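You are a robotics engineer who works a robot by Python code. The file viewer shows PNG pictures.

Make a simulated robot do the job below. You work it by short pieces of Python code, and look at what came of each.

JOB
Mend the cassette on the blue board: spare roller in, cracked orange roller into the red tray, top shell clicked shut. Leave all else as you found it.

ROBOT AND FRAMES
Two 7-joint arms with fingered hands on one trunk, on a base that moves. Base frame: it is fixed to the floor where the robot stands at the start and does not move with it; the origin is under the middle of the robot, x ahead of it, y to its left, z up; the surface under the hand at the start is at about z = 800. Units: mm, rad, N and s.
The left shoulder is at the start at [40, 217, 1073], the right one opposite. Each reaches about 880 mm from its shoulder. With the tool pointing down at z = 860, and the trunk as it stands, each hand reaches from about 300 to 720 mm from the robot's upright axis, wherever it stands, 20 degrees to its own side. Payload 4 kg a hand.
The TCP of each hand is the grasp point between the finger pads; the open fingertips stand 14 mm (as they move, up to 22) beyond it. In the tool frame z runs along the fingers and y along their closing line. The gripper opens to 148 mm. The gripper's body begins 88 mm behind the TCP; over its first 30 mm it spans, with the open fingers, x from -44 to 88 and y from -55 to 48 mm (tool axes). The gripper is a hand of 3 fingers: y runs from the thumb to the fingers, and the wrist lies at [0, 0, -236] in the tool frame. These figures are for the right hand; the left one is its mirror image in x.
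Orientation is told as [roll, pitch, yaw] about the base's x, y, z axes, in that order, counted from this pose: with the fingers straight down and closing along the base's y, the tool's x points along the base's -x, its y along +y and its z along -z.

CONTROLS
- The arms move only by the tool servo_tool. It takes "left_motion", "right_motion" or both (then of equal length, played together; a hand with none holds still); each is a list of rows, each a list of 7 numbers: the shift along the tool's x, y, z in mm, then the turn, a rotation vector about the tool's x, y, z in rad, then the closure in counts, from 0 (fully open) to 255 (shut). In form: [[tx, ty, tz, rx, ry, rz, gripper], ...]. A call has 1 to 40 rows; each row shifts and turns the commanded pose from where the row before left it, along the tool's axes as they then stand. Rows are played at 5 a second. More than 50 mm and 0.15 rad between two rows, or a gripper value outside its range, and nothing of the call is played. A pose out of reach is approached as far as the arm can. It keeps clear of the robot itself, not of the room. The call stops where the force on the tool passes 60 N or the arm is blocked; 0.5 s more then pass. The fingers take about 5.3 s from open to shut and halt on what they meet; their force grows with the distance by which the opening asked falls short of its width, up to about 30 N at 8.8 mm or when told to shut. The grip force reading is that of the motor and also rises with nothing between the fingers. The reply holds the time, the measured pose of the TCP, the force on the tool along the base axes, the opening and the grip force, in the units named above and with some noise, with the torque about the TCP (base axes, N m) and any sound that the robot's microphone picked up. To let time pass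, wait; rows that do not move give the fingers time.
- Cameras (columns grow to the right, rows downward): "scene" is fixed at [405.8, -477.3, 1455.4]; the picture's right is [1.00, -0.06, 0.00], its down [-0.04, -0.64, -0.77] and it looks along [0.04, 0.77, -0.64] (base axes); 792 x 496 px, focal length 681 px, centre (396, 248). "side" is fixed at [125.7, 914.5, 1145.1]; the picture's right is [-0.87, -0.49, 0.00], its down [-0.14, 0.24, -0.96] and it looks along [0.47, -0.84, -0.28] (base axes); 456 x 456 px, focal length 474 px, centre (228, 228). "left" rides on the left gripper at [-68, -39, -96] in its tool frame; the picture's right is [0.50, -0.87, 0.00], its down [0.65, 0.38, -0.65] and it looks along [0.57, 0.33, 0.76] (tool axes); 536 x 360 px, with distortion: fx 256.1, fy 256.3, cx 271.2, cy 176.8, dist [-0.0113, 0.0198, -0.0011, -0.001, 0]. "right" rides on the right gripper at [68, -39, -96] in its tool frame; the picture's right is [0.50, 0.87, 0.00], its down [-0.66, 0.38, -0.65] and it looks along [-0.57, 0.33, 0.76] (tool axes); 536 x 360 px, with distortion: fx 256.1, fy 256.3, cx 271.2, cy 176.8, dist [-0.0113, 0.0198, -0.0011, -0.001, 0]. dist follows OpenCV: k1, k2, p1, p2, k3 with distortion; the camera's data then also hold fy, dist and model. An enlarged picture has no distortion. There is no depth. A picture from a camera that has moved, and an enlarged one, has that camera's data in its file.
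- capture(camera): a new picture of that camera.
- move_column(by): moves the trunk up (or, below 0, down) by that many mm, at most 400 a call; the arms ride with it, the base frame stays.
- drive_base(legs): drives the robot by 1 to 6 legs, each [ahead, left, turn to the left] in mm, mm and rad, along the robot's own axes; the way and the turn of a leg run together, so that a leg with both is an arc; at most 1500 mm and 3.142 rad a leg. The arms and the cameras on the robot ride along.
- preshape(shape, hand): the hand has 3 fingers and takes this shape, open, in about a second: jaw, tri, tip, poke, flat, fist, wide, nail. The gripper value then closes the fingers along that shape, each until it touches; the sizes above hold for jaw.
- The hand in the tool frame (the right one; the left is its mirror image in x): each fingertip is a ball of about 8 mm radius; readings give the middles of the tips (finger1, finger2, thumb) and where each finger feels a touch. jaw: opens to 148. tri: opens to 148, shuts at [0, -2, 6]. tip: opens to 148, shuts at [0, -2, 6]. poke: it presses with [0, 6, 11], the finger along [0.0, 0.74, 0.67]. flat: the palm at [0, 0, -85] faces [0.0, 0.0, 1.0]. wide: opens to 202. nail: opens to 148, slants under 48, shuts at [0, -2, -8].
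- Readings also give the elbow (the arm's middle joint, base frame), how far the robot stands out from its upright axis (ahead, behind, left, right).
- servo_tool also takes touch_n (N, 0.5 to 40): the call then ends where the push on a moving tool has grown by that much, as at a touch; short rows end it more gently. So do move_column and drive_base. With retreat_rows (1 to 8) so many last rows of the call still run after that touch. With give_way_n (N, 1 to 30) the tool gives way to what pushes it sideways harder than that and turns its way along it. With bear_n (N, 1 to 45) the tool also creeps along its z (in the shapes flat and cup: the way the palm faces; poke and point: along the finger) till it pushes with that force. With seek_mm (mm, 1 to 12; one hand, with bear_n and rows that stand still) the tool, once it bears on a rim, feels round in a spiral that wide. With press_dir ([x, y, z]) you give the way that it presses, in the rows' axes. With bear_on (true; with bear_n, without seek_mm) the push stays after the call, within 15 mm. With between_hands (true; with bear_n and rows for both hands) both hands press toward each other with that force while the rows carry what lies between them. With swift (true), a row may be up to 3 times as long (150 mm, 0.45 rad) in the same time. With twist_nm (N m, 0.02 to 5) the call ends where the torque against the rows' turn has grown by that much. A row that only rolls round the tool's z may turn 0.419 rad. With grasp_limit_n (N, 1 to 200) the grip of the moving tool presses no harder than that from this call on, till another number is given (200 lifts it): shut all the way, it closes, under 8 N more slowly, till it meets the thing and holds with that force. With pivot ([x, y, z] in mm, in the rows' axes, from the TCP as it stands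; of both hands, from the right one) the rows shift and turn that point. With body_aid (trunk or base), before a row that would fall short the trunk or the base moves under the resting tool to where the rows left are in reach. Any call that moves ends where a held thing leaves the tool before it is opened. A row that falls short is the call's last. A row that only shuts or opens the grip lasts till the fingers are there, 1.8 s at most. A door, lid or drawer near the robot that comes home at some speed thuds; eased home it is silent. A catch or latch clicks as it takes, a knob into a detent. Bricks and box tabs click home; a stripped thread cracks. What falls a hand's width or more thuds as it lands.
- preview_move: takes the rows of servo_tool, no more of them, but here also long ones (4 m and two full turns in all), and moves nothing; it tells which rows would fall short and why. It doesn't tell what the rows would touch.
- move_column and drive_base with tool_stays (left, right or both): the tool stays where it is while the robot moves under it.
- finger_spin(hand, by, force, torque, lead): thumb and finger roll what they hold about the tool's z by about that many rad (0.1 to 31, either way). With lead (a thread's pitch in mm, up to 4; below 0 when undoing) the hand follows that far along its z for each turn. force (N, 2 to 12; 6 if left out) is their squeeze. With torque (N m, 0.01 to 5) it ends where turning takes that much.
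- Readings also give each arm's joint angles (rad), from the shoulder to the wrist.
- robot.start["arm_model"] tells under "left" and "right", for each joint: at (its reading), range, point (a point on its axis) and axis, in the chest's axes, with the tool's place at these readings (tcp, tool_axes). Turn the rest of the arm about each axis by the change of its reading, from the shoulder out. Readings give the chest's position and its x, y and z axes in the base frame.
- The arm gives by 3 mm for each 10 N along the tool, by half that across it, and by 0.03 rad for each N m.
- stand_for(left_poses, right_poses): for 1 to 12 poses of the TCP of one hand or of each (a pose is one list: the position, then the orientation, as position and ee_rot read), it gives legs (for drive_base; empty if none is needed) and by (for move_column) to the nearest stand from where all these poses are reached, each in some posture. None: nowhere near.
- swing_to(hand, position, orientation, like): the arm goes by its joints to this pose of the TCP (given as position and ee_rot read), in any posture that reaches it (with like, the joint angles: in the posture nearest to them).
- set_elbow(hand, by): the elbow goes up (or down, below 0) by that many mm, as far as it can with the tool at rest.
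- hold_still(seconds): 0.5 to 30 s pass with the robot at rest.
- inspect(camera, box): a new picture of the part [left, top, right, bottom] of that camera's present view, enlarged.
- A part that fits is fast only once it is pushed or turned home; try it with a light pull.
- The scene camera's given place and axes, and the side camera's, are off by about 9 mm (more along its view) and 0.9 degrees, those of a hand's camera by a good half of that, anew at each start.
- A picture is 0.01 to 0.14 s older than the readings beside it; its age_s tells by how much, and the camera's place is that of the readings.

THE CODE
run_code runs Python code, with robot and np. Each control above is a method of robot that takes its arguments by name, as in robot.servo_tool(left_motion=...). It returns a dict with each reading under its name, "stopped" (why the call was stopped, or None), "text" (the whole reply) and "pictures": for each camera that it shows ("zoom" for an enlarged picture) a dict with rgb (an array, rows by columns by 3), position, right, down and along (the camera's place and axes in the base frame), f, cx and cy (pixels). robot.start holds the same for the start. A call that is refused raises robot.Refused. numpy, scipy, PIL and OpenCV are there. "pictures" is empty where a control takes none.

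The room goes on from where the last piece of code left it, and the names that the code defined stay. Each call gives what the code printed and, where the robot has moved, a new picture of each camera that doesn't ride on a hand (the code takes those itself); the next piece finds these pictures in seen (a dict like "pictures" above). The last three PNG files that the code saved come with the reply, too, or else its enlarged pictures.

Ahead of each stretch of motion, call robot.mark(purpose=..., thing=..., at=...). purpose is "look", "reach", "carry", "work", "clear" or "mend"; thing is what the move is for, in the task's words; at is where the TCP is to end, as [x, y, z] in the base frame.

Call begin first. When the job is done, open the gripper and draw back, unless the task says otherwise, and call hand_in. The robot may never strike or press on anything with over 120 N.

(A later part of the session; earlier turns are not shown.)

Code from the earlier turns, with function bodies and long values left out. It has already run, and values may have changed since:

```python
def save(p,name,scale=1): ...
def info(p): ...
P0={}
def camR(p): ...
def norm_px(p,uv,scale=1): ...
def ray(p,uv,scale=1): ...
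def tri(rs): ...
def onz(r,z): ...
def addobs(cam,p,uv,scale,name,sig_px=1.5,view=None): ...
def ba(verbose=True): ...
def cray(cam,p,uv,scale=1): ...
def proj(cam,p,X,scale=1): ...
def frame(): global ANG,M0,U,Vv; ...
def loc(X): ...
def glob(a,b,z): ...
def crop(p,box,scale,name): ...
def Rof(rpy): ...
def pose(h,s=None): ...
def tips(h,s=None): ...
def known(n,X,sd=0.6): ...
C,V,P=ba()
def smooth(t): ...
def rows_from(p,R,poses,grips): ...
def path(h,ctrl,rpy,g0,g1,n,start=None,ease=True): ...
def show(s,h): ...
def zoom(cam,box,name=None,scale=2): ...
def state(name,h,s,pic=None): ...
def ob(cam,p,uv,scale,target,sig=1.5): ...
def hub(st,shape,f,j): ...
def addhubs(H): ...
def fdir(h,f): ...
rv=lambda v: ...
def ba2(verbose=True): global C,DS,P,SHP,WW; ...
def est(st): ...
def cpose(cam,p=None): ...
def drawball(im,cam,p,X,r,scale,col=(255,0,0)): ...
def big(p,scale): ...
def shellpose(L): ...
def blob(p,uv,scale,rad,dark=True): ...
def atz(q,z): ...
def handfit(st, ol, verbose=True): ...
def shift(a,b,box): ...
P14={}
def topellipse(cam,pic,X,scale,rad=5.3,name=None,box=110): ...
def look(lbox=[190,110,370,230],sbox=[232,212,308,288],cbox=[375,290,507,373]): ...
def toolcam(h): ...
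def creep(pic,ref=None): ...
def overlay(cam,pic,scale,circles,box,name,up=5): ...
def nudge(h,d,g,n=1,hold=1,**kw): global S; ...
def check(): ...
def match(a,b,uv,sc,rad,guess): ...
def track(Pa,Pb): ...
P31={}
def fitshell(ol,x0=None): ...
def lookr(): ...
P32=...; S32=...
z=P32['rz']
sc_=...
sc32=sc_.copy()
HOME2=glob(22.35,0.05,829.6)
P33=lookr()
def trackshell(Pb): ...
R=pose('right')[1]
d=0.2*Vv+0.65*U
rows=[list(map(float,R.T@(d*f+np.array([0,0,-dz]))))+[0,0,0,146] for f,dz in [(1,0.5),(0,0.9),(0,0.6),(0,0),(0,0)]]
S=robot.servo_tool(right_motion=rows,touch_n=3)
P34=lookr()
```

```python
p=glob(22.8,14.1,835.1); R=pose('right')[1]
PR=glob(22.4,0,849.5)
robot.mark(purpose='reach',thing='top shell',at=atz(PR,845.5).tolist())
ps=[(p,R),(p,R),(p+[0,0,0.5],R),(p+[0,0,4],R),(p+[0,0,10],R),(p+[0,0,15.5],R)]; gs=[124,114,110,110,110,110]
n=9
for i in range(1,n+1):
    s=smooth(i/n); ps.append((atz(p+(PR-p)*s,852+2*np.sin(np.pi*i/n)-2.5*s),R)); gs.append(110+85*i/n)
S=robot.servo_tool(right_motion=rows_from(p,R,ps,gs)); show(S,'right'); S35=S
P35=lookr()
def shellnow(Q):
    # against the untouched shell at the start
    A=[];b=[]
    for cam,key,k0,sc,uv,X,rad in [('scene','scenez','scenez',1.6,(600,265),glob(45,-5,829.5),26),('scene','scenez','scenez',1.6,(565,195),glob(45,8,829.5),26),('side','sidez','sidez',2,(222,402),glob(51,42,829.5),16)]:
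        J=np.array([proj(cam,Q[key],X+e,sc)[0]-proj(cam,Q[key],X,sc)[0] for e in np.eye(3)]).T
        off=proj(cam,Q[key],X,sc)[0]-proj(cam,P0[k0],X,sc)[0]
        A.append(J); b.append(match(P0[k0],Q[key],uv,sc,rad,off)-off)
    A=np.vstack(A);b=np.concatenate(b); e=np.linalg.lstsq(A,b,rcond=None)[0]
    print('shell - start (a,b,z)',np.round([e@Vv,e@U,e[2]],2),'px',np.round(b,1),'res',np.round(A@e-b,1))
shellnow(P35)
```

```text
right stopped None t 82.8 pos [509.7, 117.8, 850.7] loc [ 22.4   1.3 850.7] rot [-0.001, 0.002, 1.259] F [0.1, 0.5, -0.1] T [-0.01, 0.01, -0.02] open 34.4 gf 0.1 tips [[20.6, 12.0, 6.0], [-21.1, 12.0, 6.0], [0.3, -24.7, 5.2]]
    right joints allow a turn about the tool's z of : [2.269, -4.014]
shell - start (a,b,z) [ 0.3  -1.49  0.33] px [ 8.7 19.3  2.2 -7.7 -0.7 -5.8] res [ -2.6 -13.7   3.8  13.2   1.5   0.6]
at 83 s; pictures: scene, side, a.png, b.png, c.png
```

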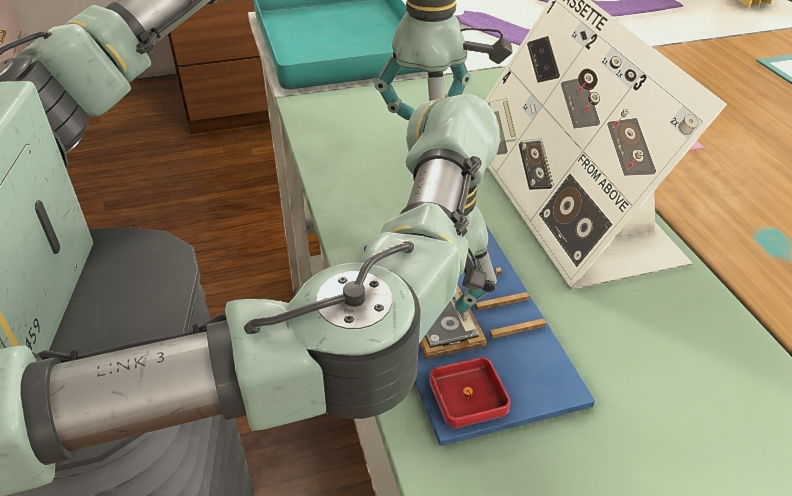

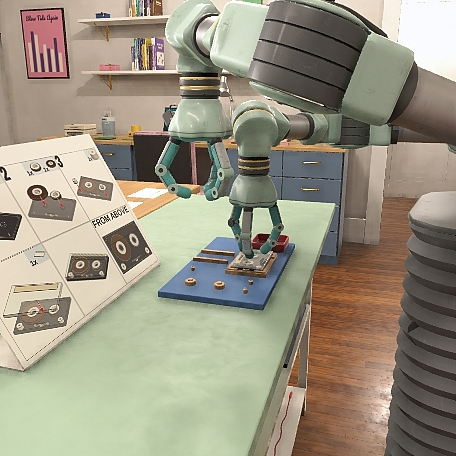

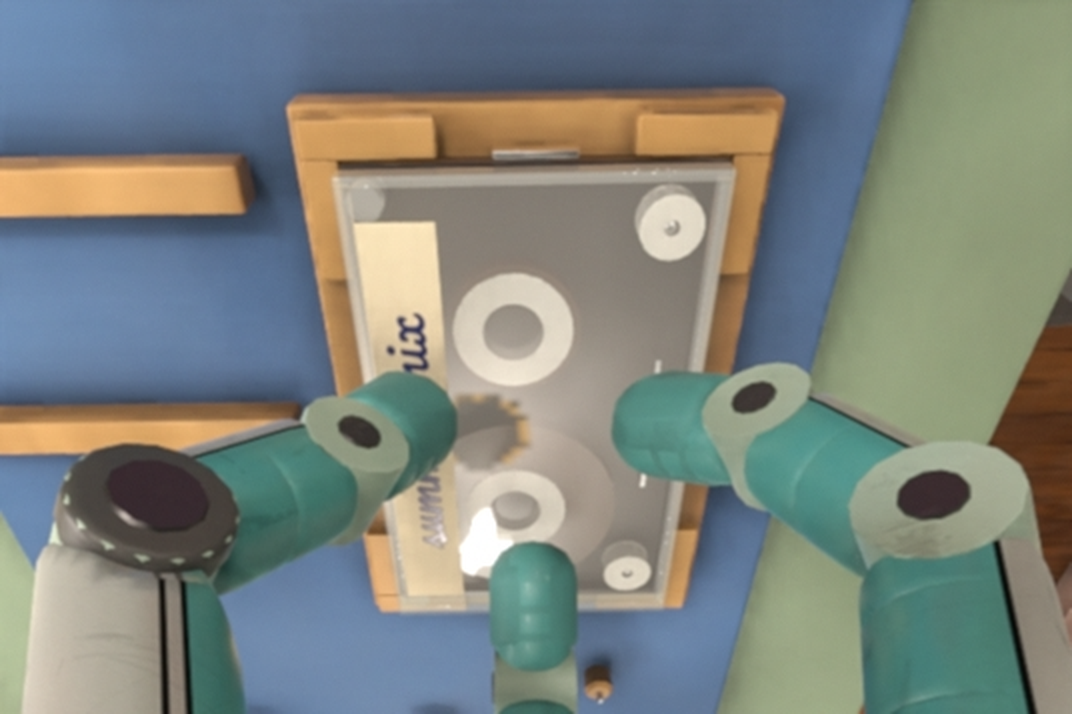

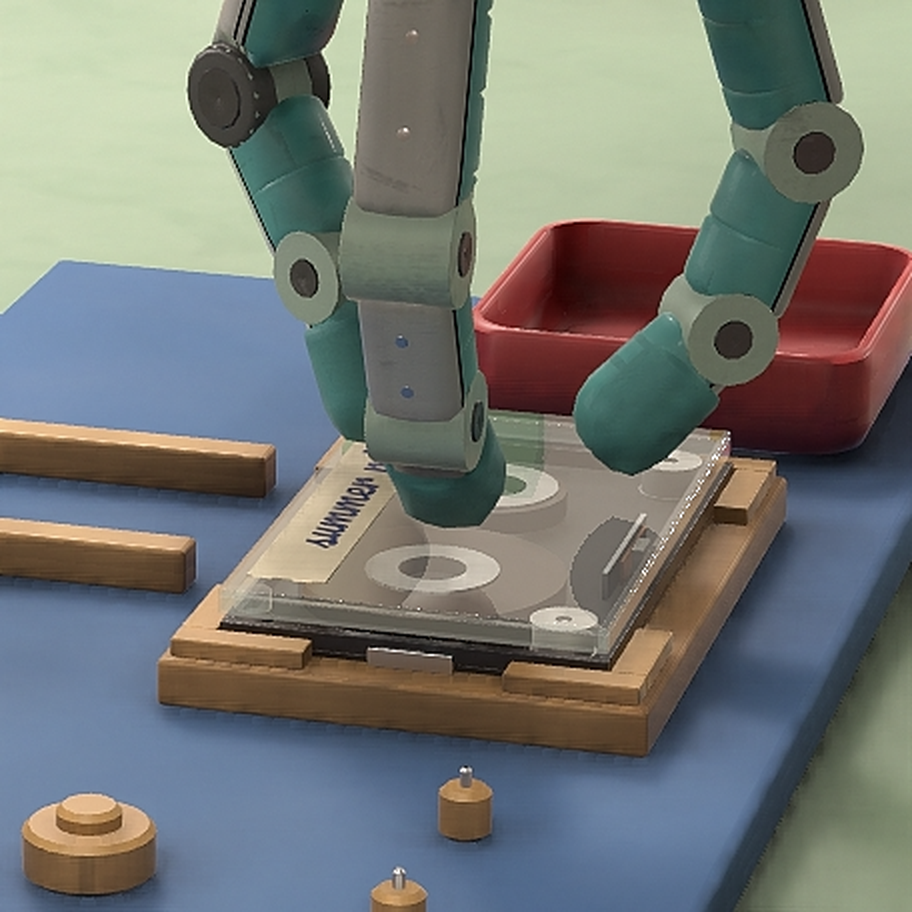

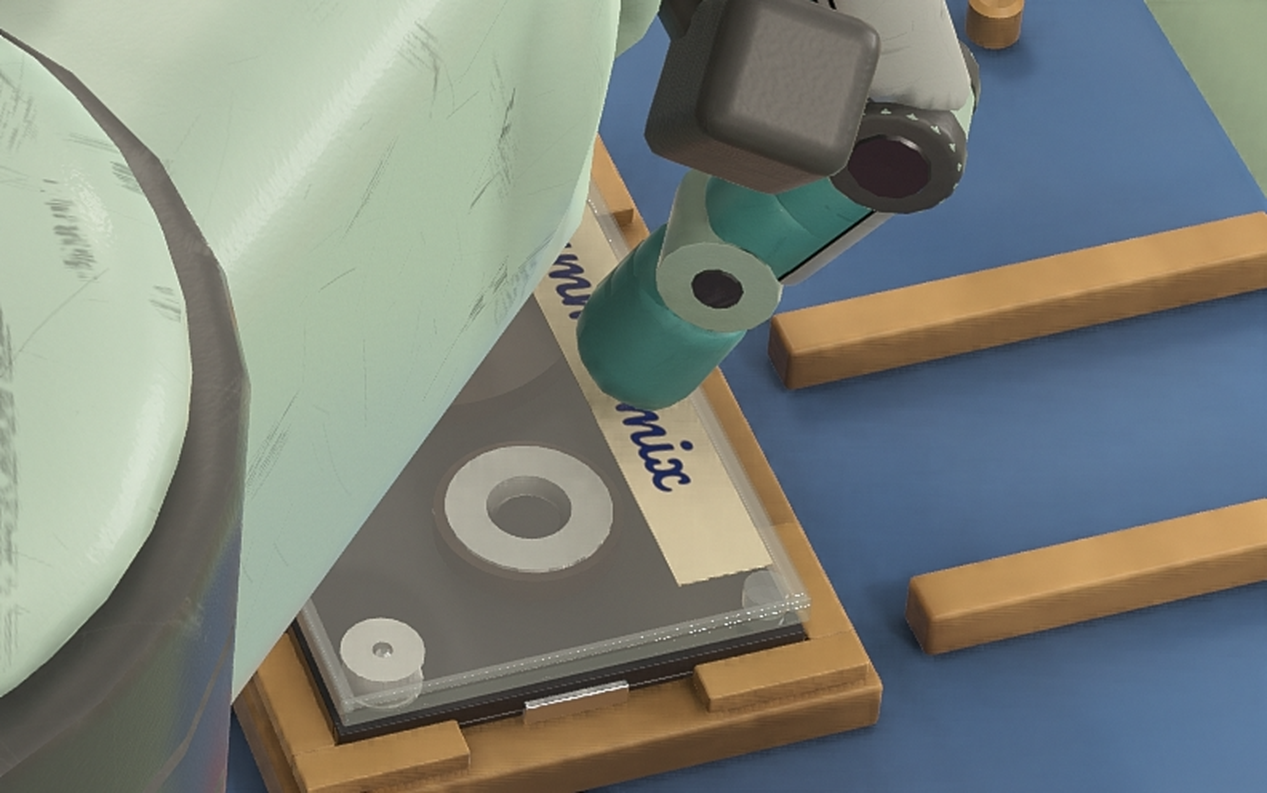

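```python
robot.mark(purpose='work',thing='top shell',at=atz(PR,842).tolist())
rows=[[0,0,dz,0,0,0,195] for dz in (3,2,1.2,1,1,1,1,1,1,1)]+[[0,0,0,0,0,0,195]]*2
S=robot.servo_tool(right_motion=rows,touch_n=12); show(S,'right'); S36=S
P36=lookr()
def shellnow(Q):
    A=[];b=[]
    for cam,key,k0,sc,uv,X,rad in [('scene','scenez','scenez',1.6,(675,492),glob(38,-43,829.5),18),('side','sidez','sidez',2,(290,412),glob(38,42,829.5),12),('side','sidez','sidez',2,(222,402),glob(51,42,829.5),16)]:
        J=np.array([proj(cam,Q[key],X+e,sc)[0]-proj(cam,Q[key],X,sc)[0] for e in np.eye(3)]).T
        off=proj(cam,Q[key],X,sc)[0]-proj(cam,P0[k0],X,sc)[0]
        A.append(J); b.append(match(P0[k0],Q[key],uv,sc,rad,off)-off)
    A=np.vstack(A);b=np.concatenate(b); e=np.linalg.lstsq(A,b,rcond=None)[0]
    print('shell - start (a,b,z)',np.round([e@Vv,e@U,e[2]],2),'px',np.round(b,1),'res',np.round(A@e-b,1))
shellnow(P35);shellnow(P36)
```

```text
right stopped stopped in row 10 (right hand): the force on the tool changed by as much as was asked; the commanded pose now lies on the row's line, as far along as the tool got t 85.4 pos [510.3, 117.1, 844.7] loc [ 22.8   0.4 844.7] rot [-0.001, 0.0, 1.259] F [-0.2, 0.2, 3.0] T [0.06, 0.02, -0.03] open 33.6 gf 0.1 tips [[21.8, 12.4, 5.7], [-21.3, 12.9, 6.7], [0.3, -24.7, 5.2]]
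    right_touch : [[21.2, 11.6, 14.8], [-20.7, 11.0, 15.0], None]
    right joints allow a turn about the tool's z of : [2.269, -4.014]
    heard : snap
    stopped in row 10 (right hand) : the force on the tool changed by as much as was asked; the commanded pose now lies on the row's line, as far along as the tool got
shell - start (a,b,z) [0.36 0.16 1.12] px [ 4.1 -8.1 -2.4 -6.3 -0.7 -5.8] res [-1.3  0.8  0.  -0.2 -1.7 -0.7]
shell - start (a,b,z) [ 0.12  0.07 -0.17] px [ 1.6 -0.4 -0.9  2.   0.5  0.9] res [-1.   0.7 -0.  -0.9 -1.3  0.2]
at 85 s; pictures: scene, side, a.png, b.png, c.png
```

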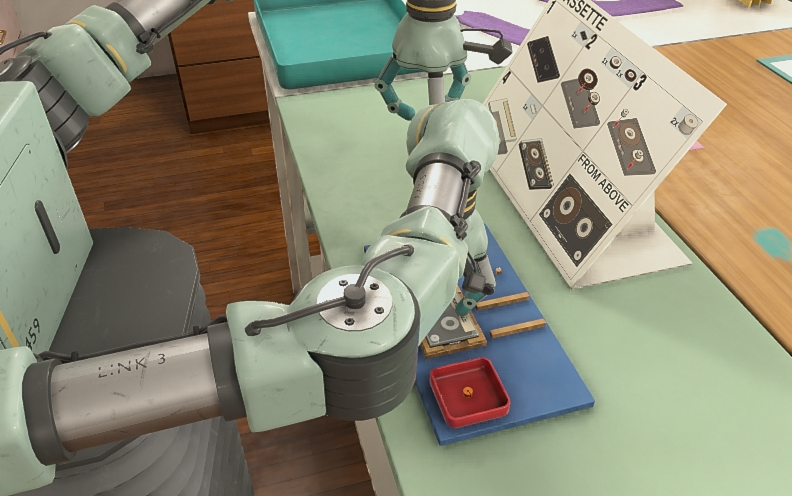

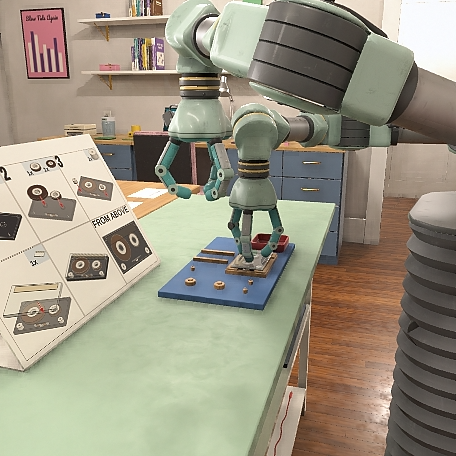

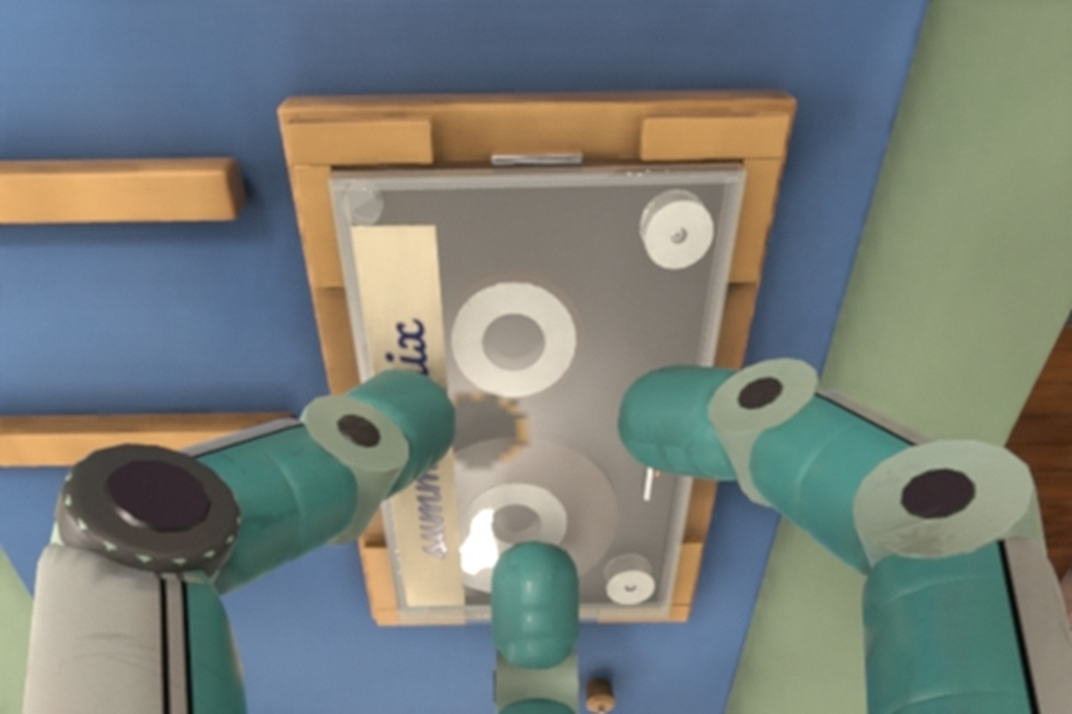

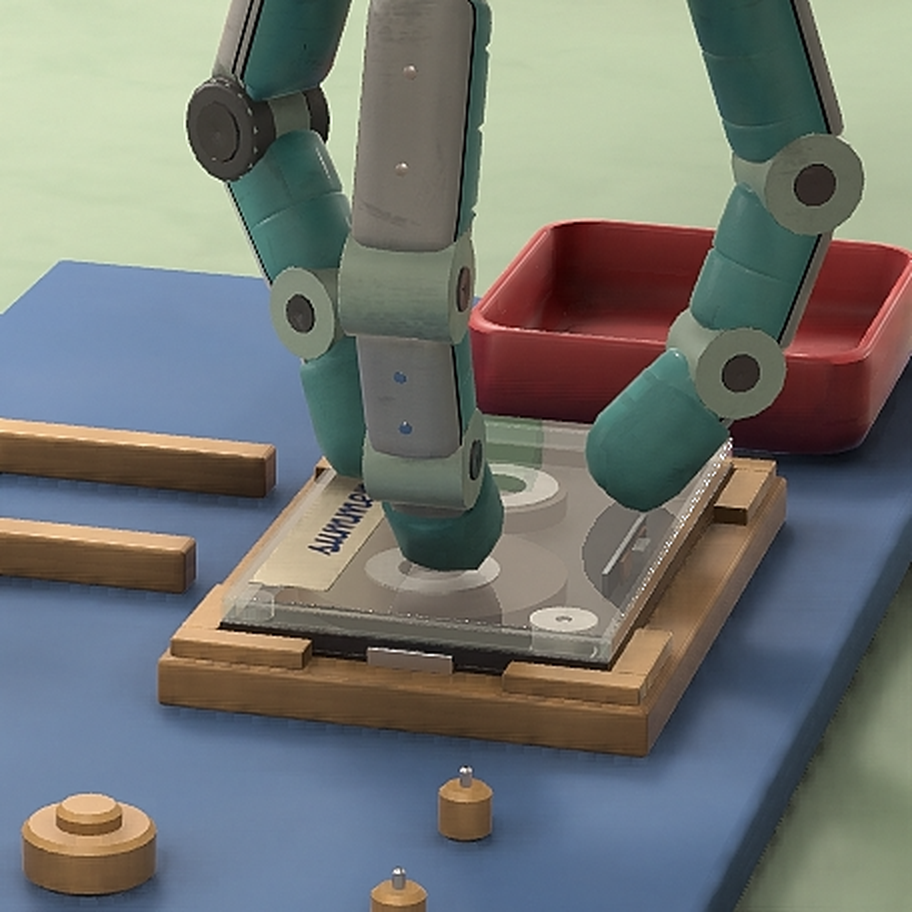

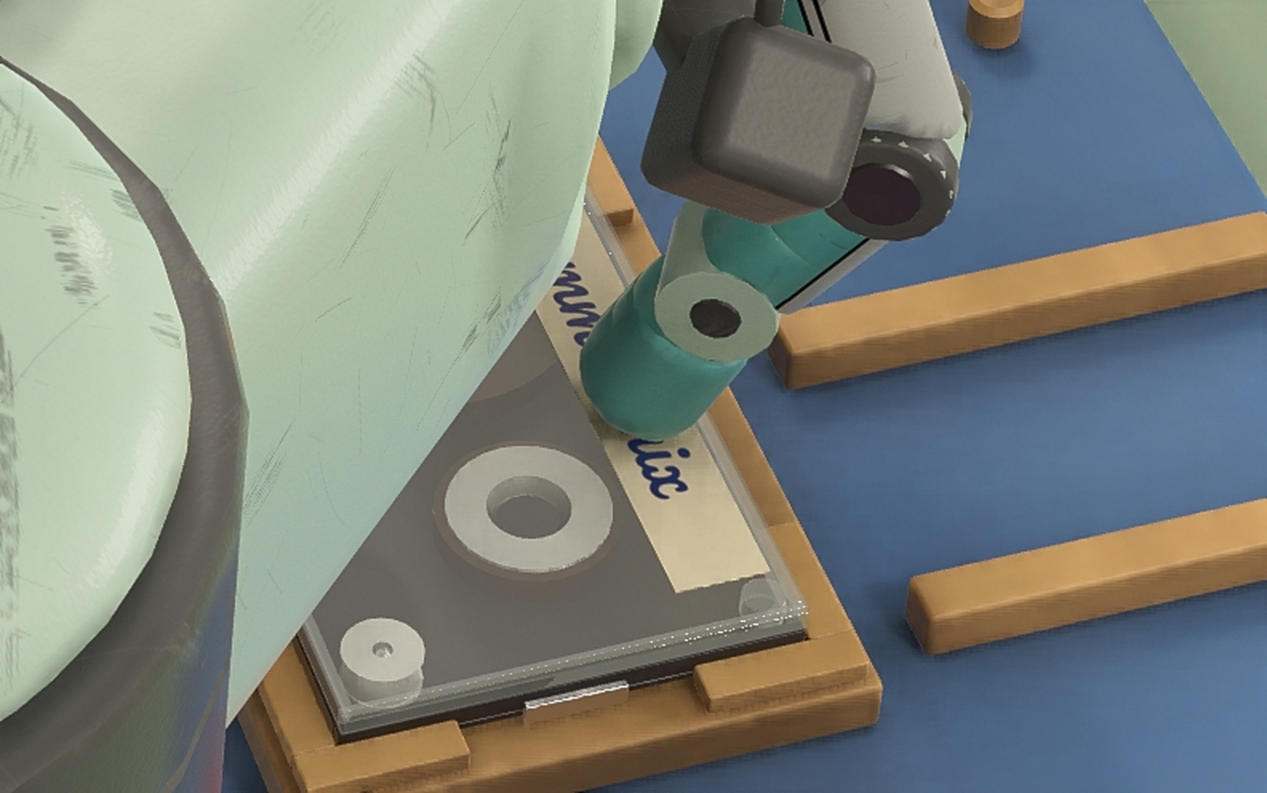

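```python
END=np.array([590.,-130,930])
robot.mark(purpose='clear',thing='top shell',at=END.tolist())
p,R=pose('right')
rows=[[0,0,-3,0,0,0,195],[0,0,-8,0,0,0,195]]+path('right',[atz(p,920),END],[0,0,0.6],195,0,16,start=(p+[0,0,11],R))
n=len(rows); lrows=[[0,0,0,0,0,0,200*(1-(i+1)/n)] for i in range(n)]
print(robot.preview_move(right_motion=rows,left_motion=lrows)['text'])
S=robot.servo_tool(right_motion=rows,left_motion=lrows); show(S,'right'); show(S,'left')
P37={'sidez':zoom('side',[215,235,291,300],'b.png'),'scenez':zoom('scene',[380,275,512,358],'c.png',1.6),'tray':zoom('scene',[350,215,610,445],'a.png',1.6)}
shellnow(P37)
```

```text
every row is in reach
left fingertips at the last pose, as now bent (base frame): [[523.0, 324.0, 998.0], [482.0, 320.0, 998.0], [507.0, 286.0, 998.0]]
right fingertips at the last pose, as now bent (base frame): [[564.0, -132.0, 923.0], [599.0, -107.0, 922.0], [603.0, -151.0, 922.0]]
right stopped None t 89.3 pos [588.8, -129.7, 928.9] loc [  45.7 -257.5  928.9] rot [0.004, 0.004, 0.602] F [-0.5, 0.1, 0.1] T [0.0, 0.0, 0.01] open 147.1 gf 0.1 tips [[72.1, 40.6, 5.9], [-70.4, 40.9, 6.2], [-0.4, -82.3, 5.7]]
    left joints allow a turn about the tool's z of : [1.571, -4.887]
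    right joints allow a turn about the tool's z of : [2.094, -4.189]
left stopped None t 89.3 pos [505.2, 310.8, 989.0] loc [ 60.  190.6 989. ] rot [0.002, 0.002, 0.105] F [-0.1, -0.7, 0.0] T [-0.03, -0.01, -0.03] open 147.2 gf 0.0 tips [[-71.0, 40.4, 5.2], [71.3, 40.6, 6.3], [0.3, -82.1, 6.0]]
    left joints allow a turn about the tool's z of : [1.571, -4.887]
    right joints allow a turn about the tool's z of : [2.094, -4.189]
shell - start (a,b,z) [ 0.03 -0.12 -0.05] px [1.9 0.  0.9 0.9 1.  0.1] res [-1.4  0.9 -0.9 -0.8 -0.9 -0.1]
at 89 s; pictures: scene, side, b.png, c.png, a.png
```

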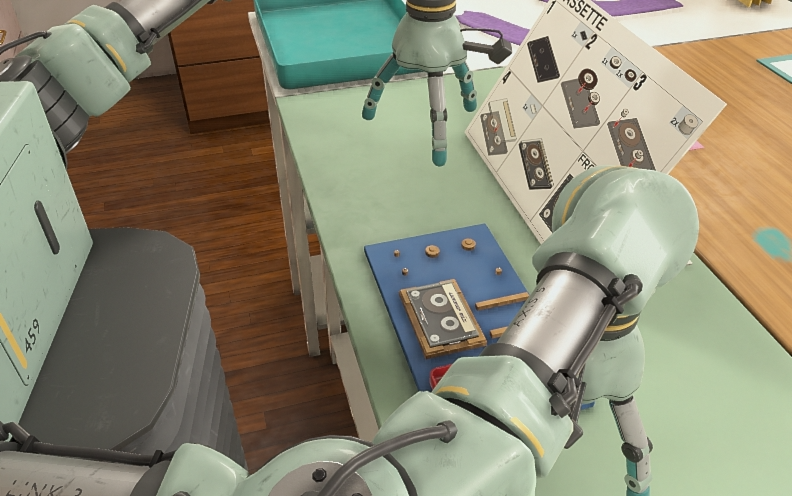

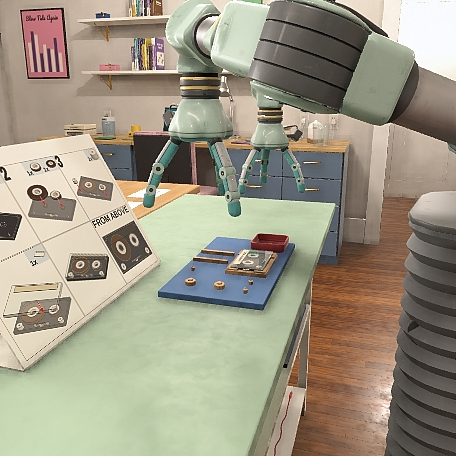

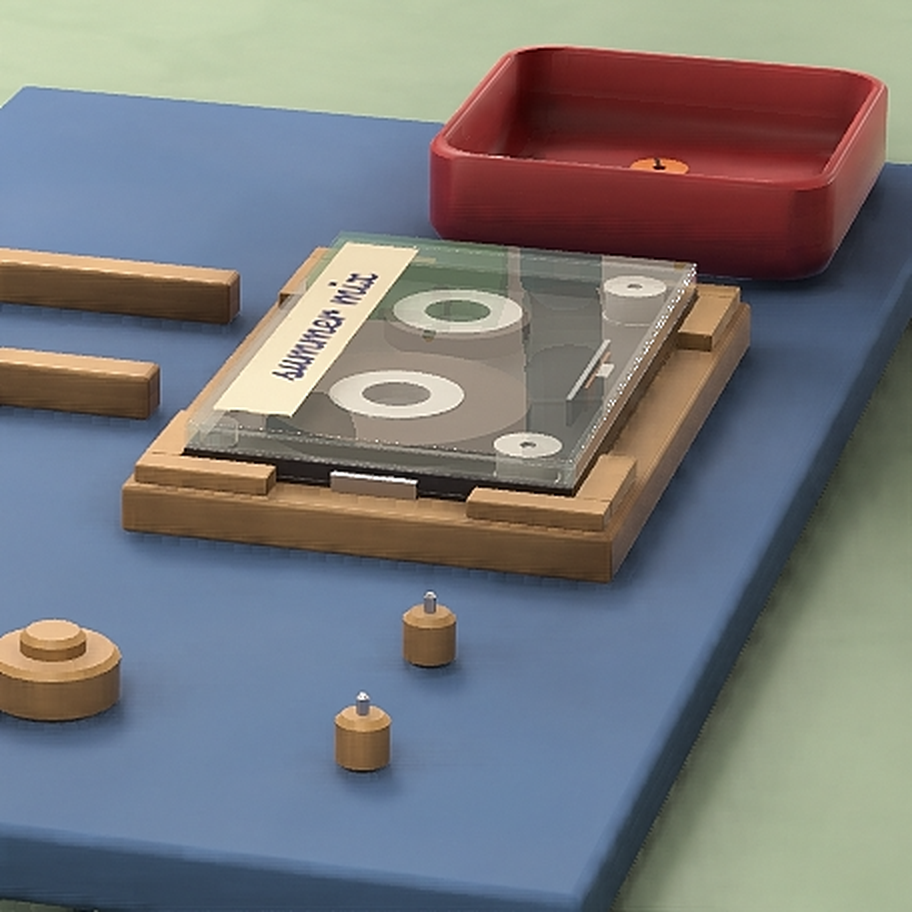

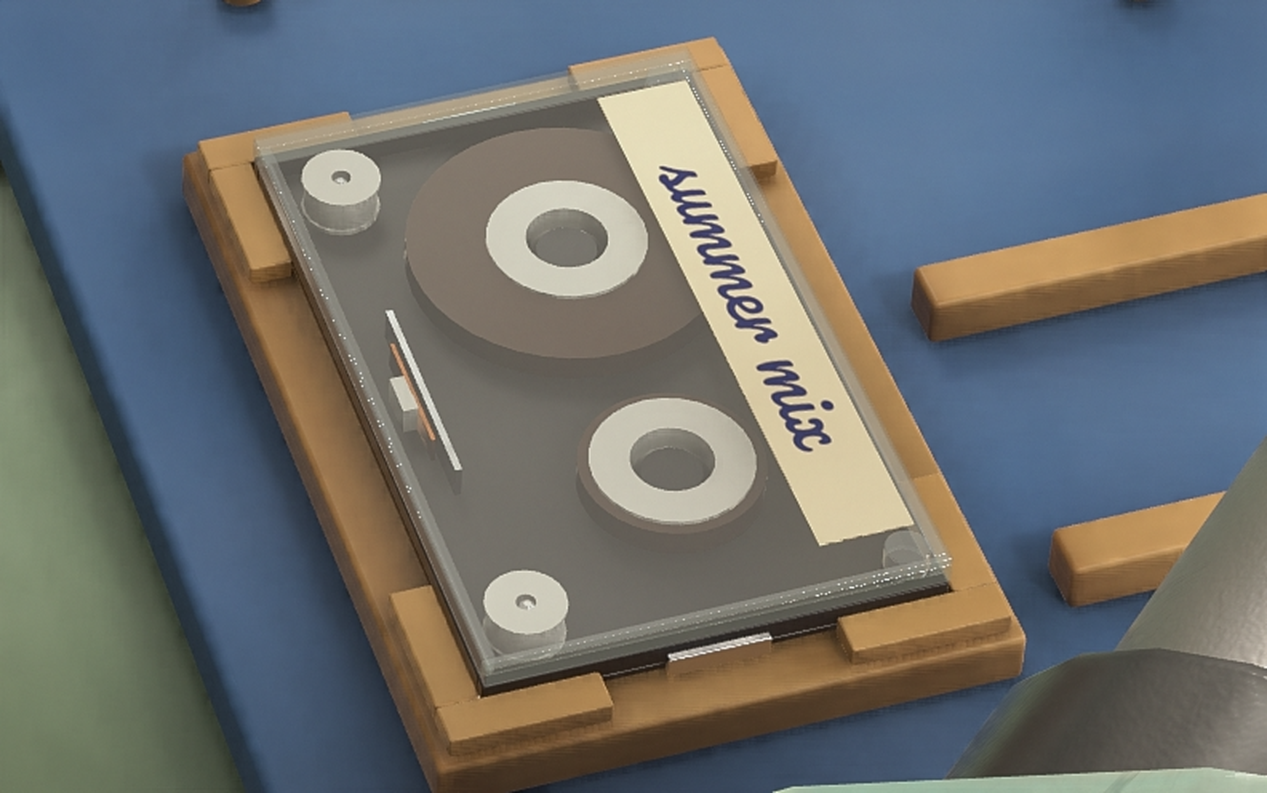

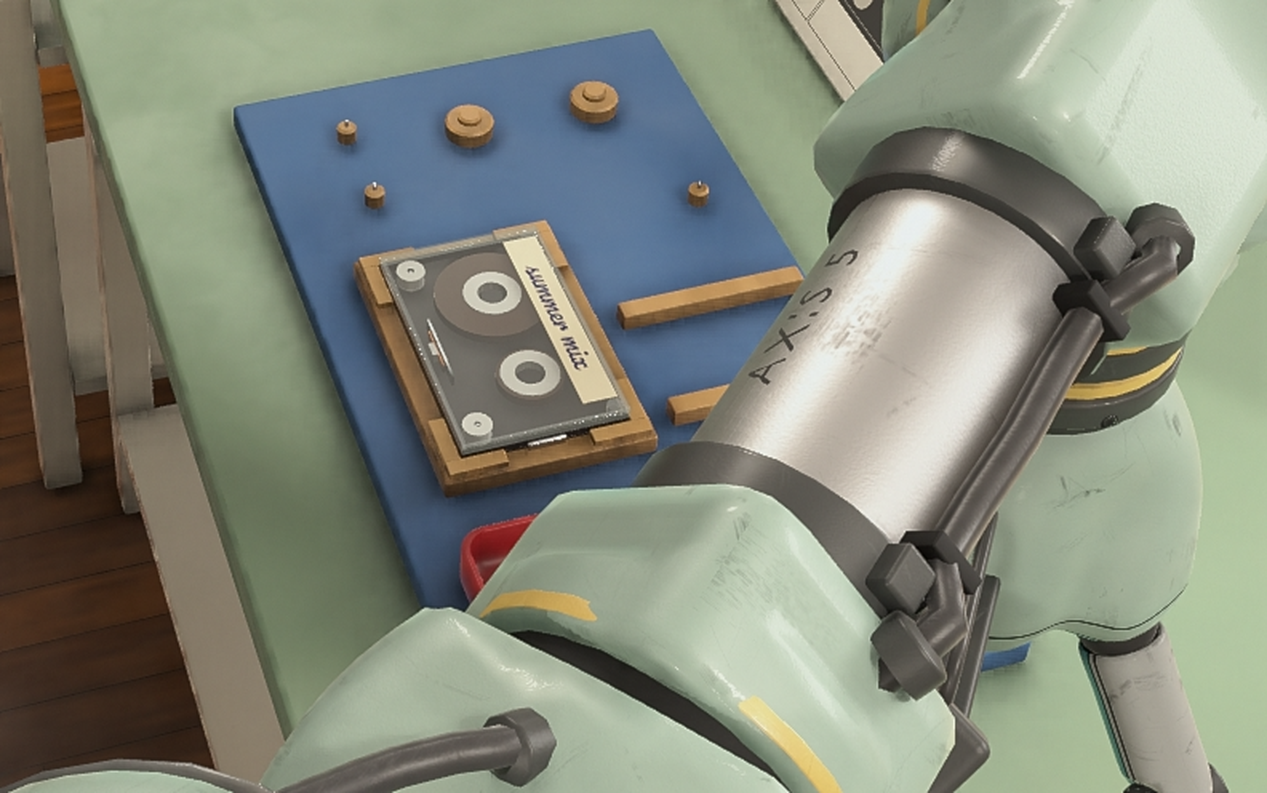

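Request:
hand_in()

```text
Handed in.
```

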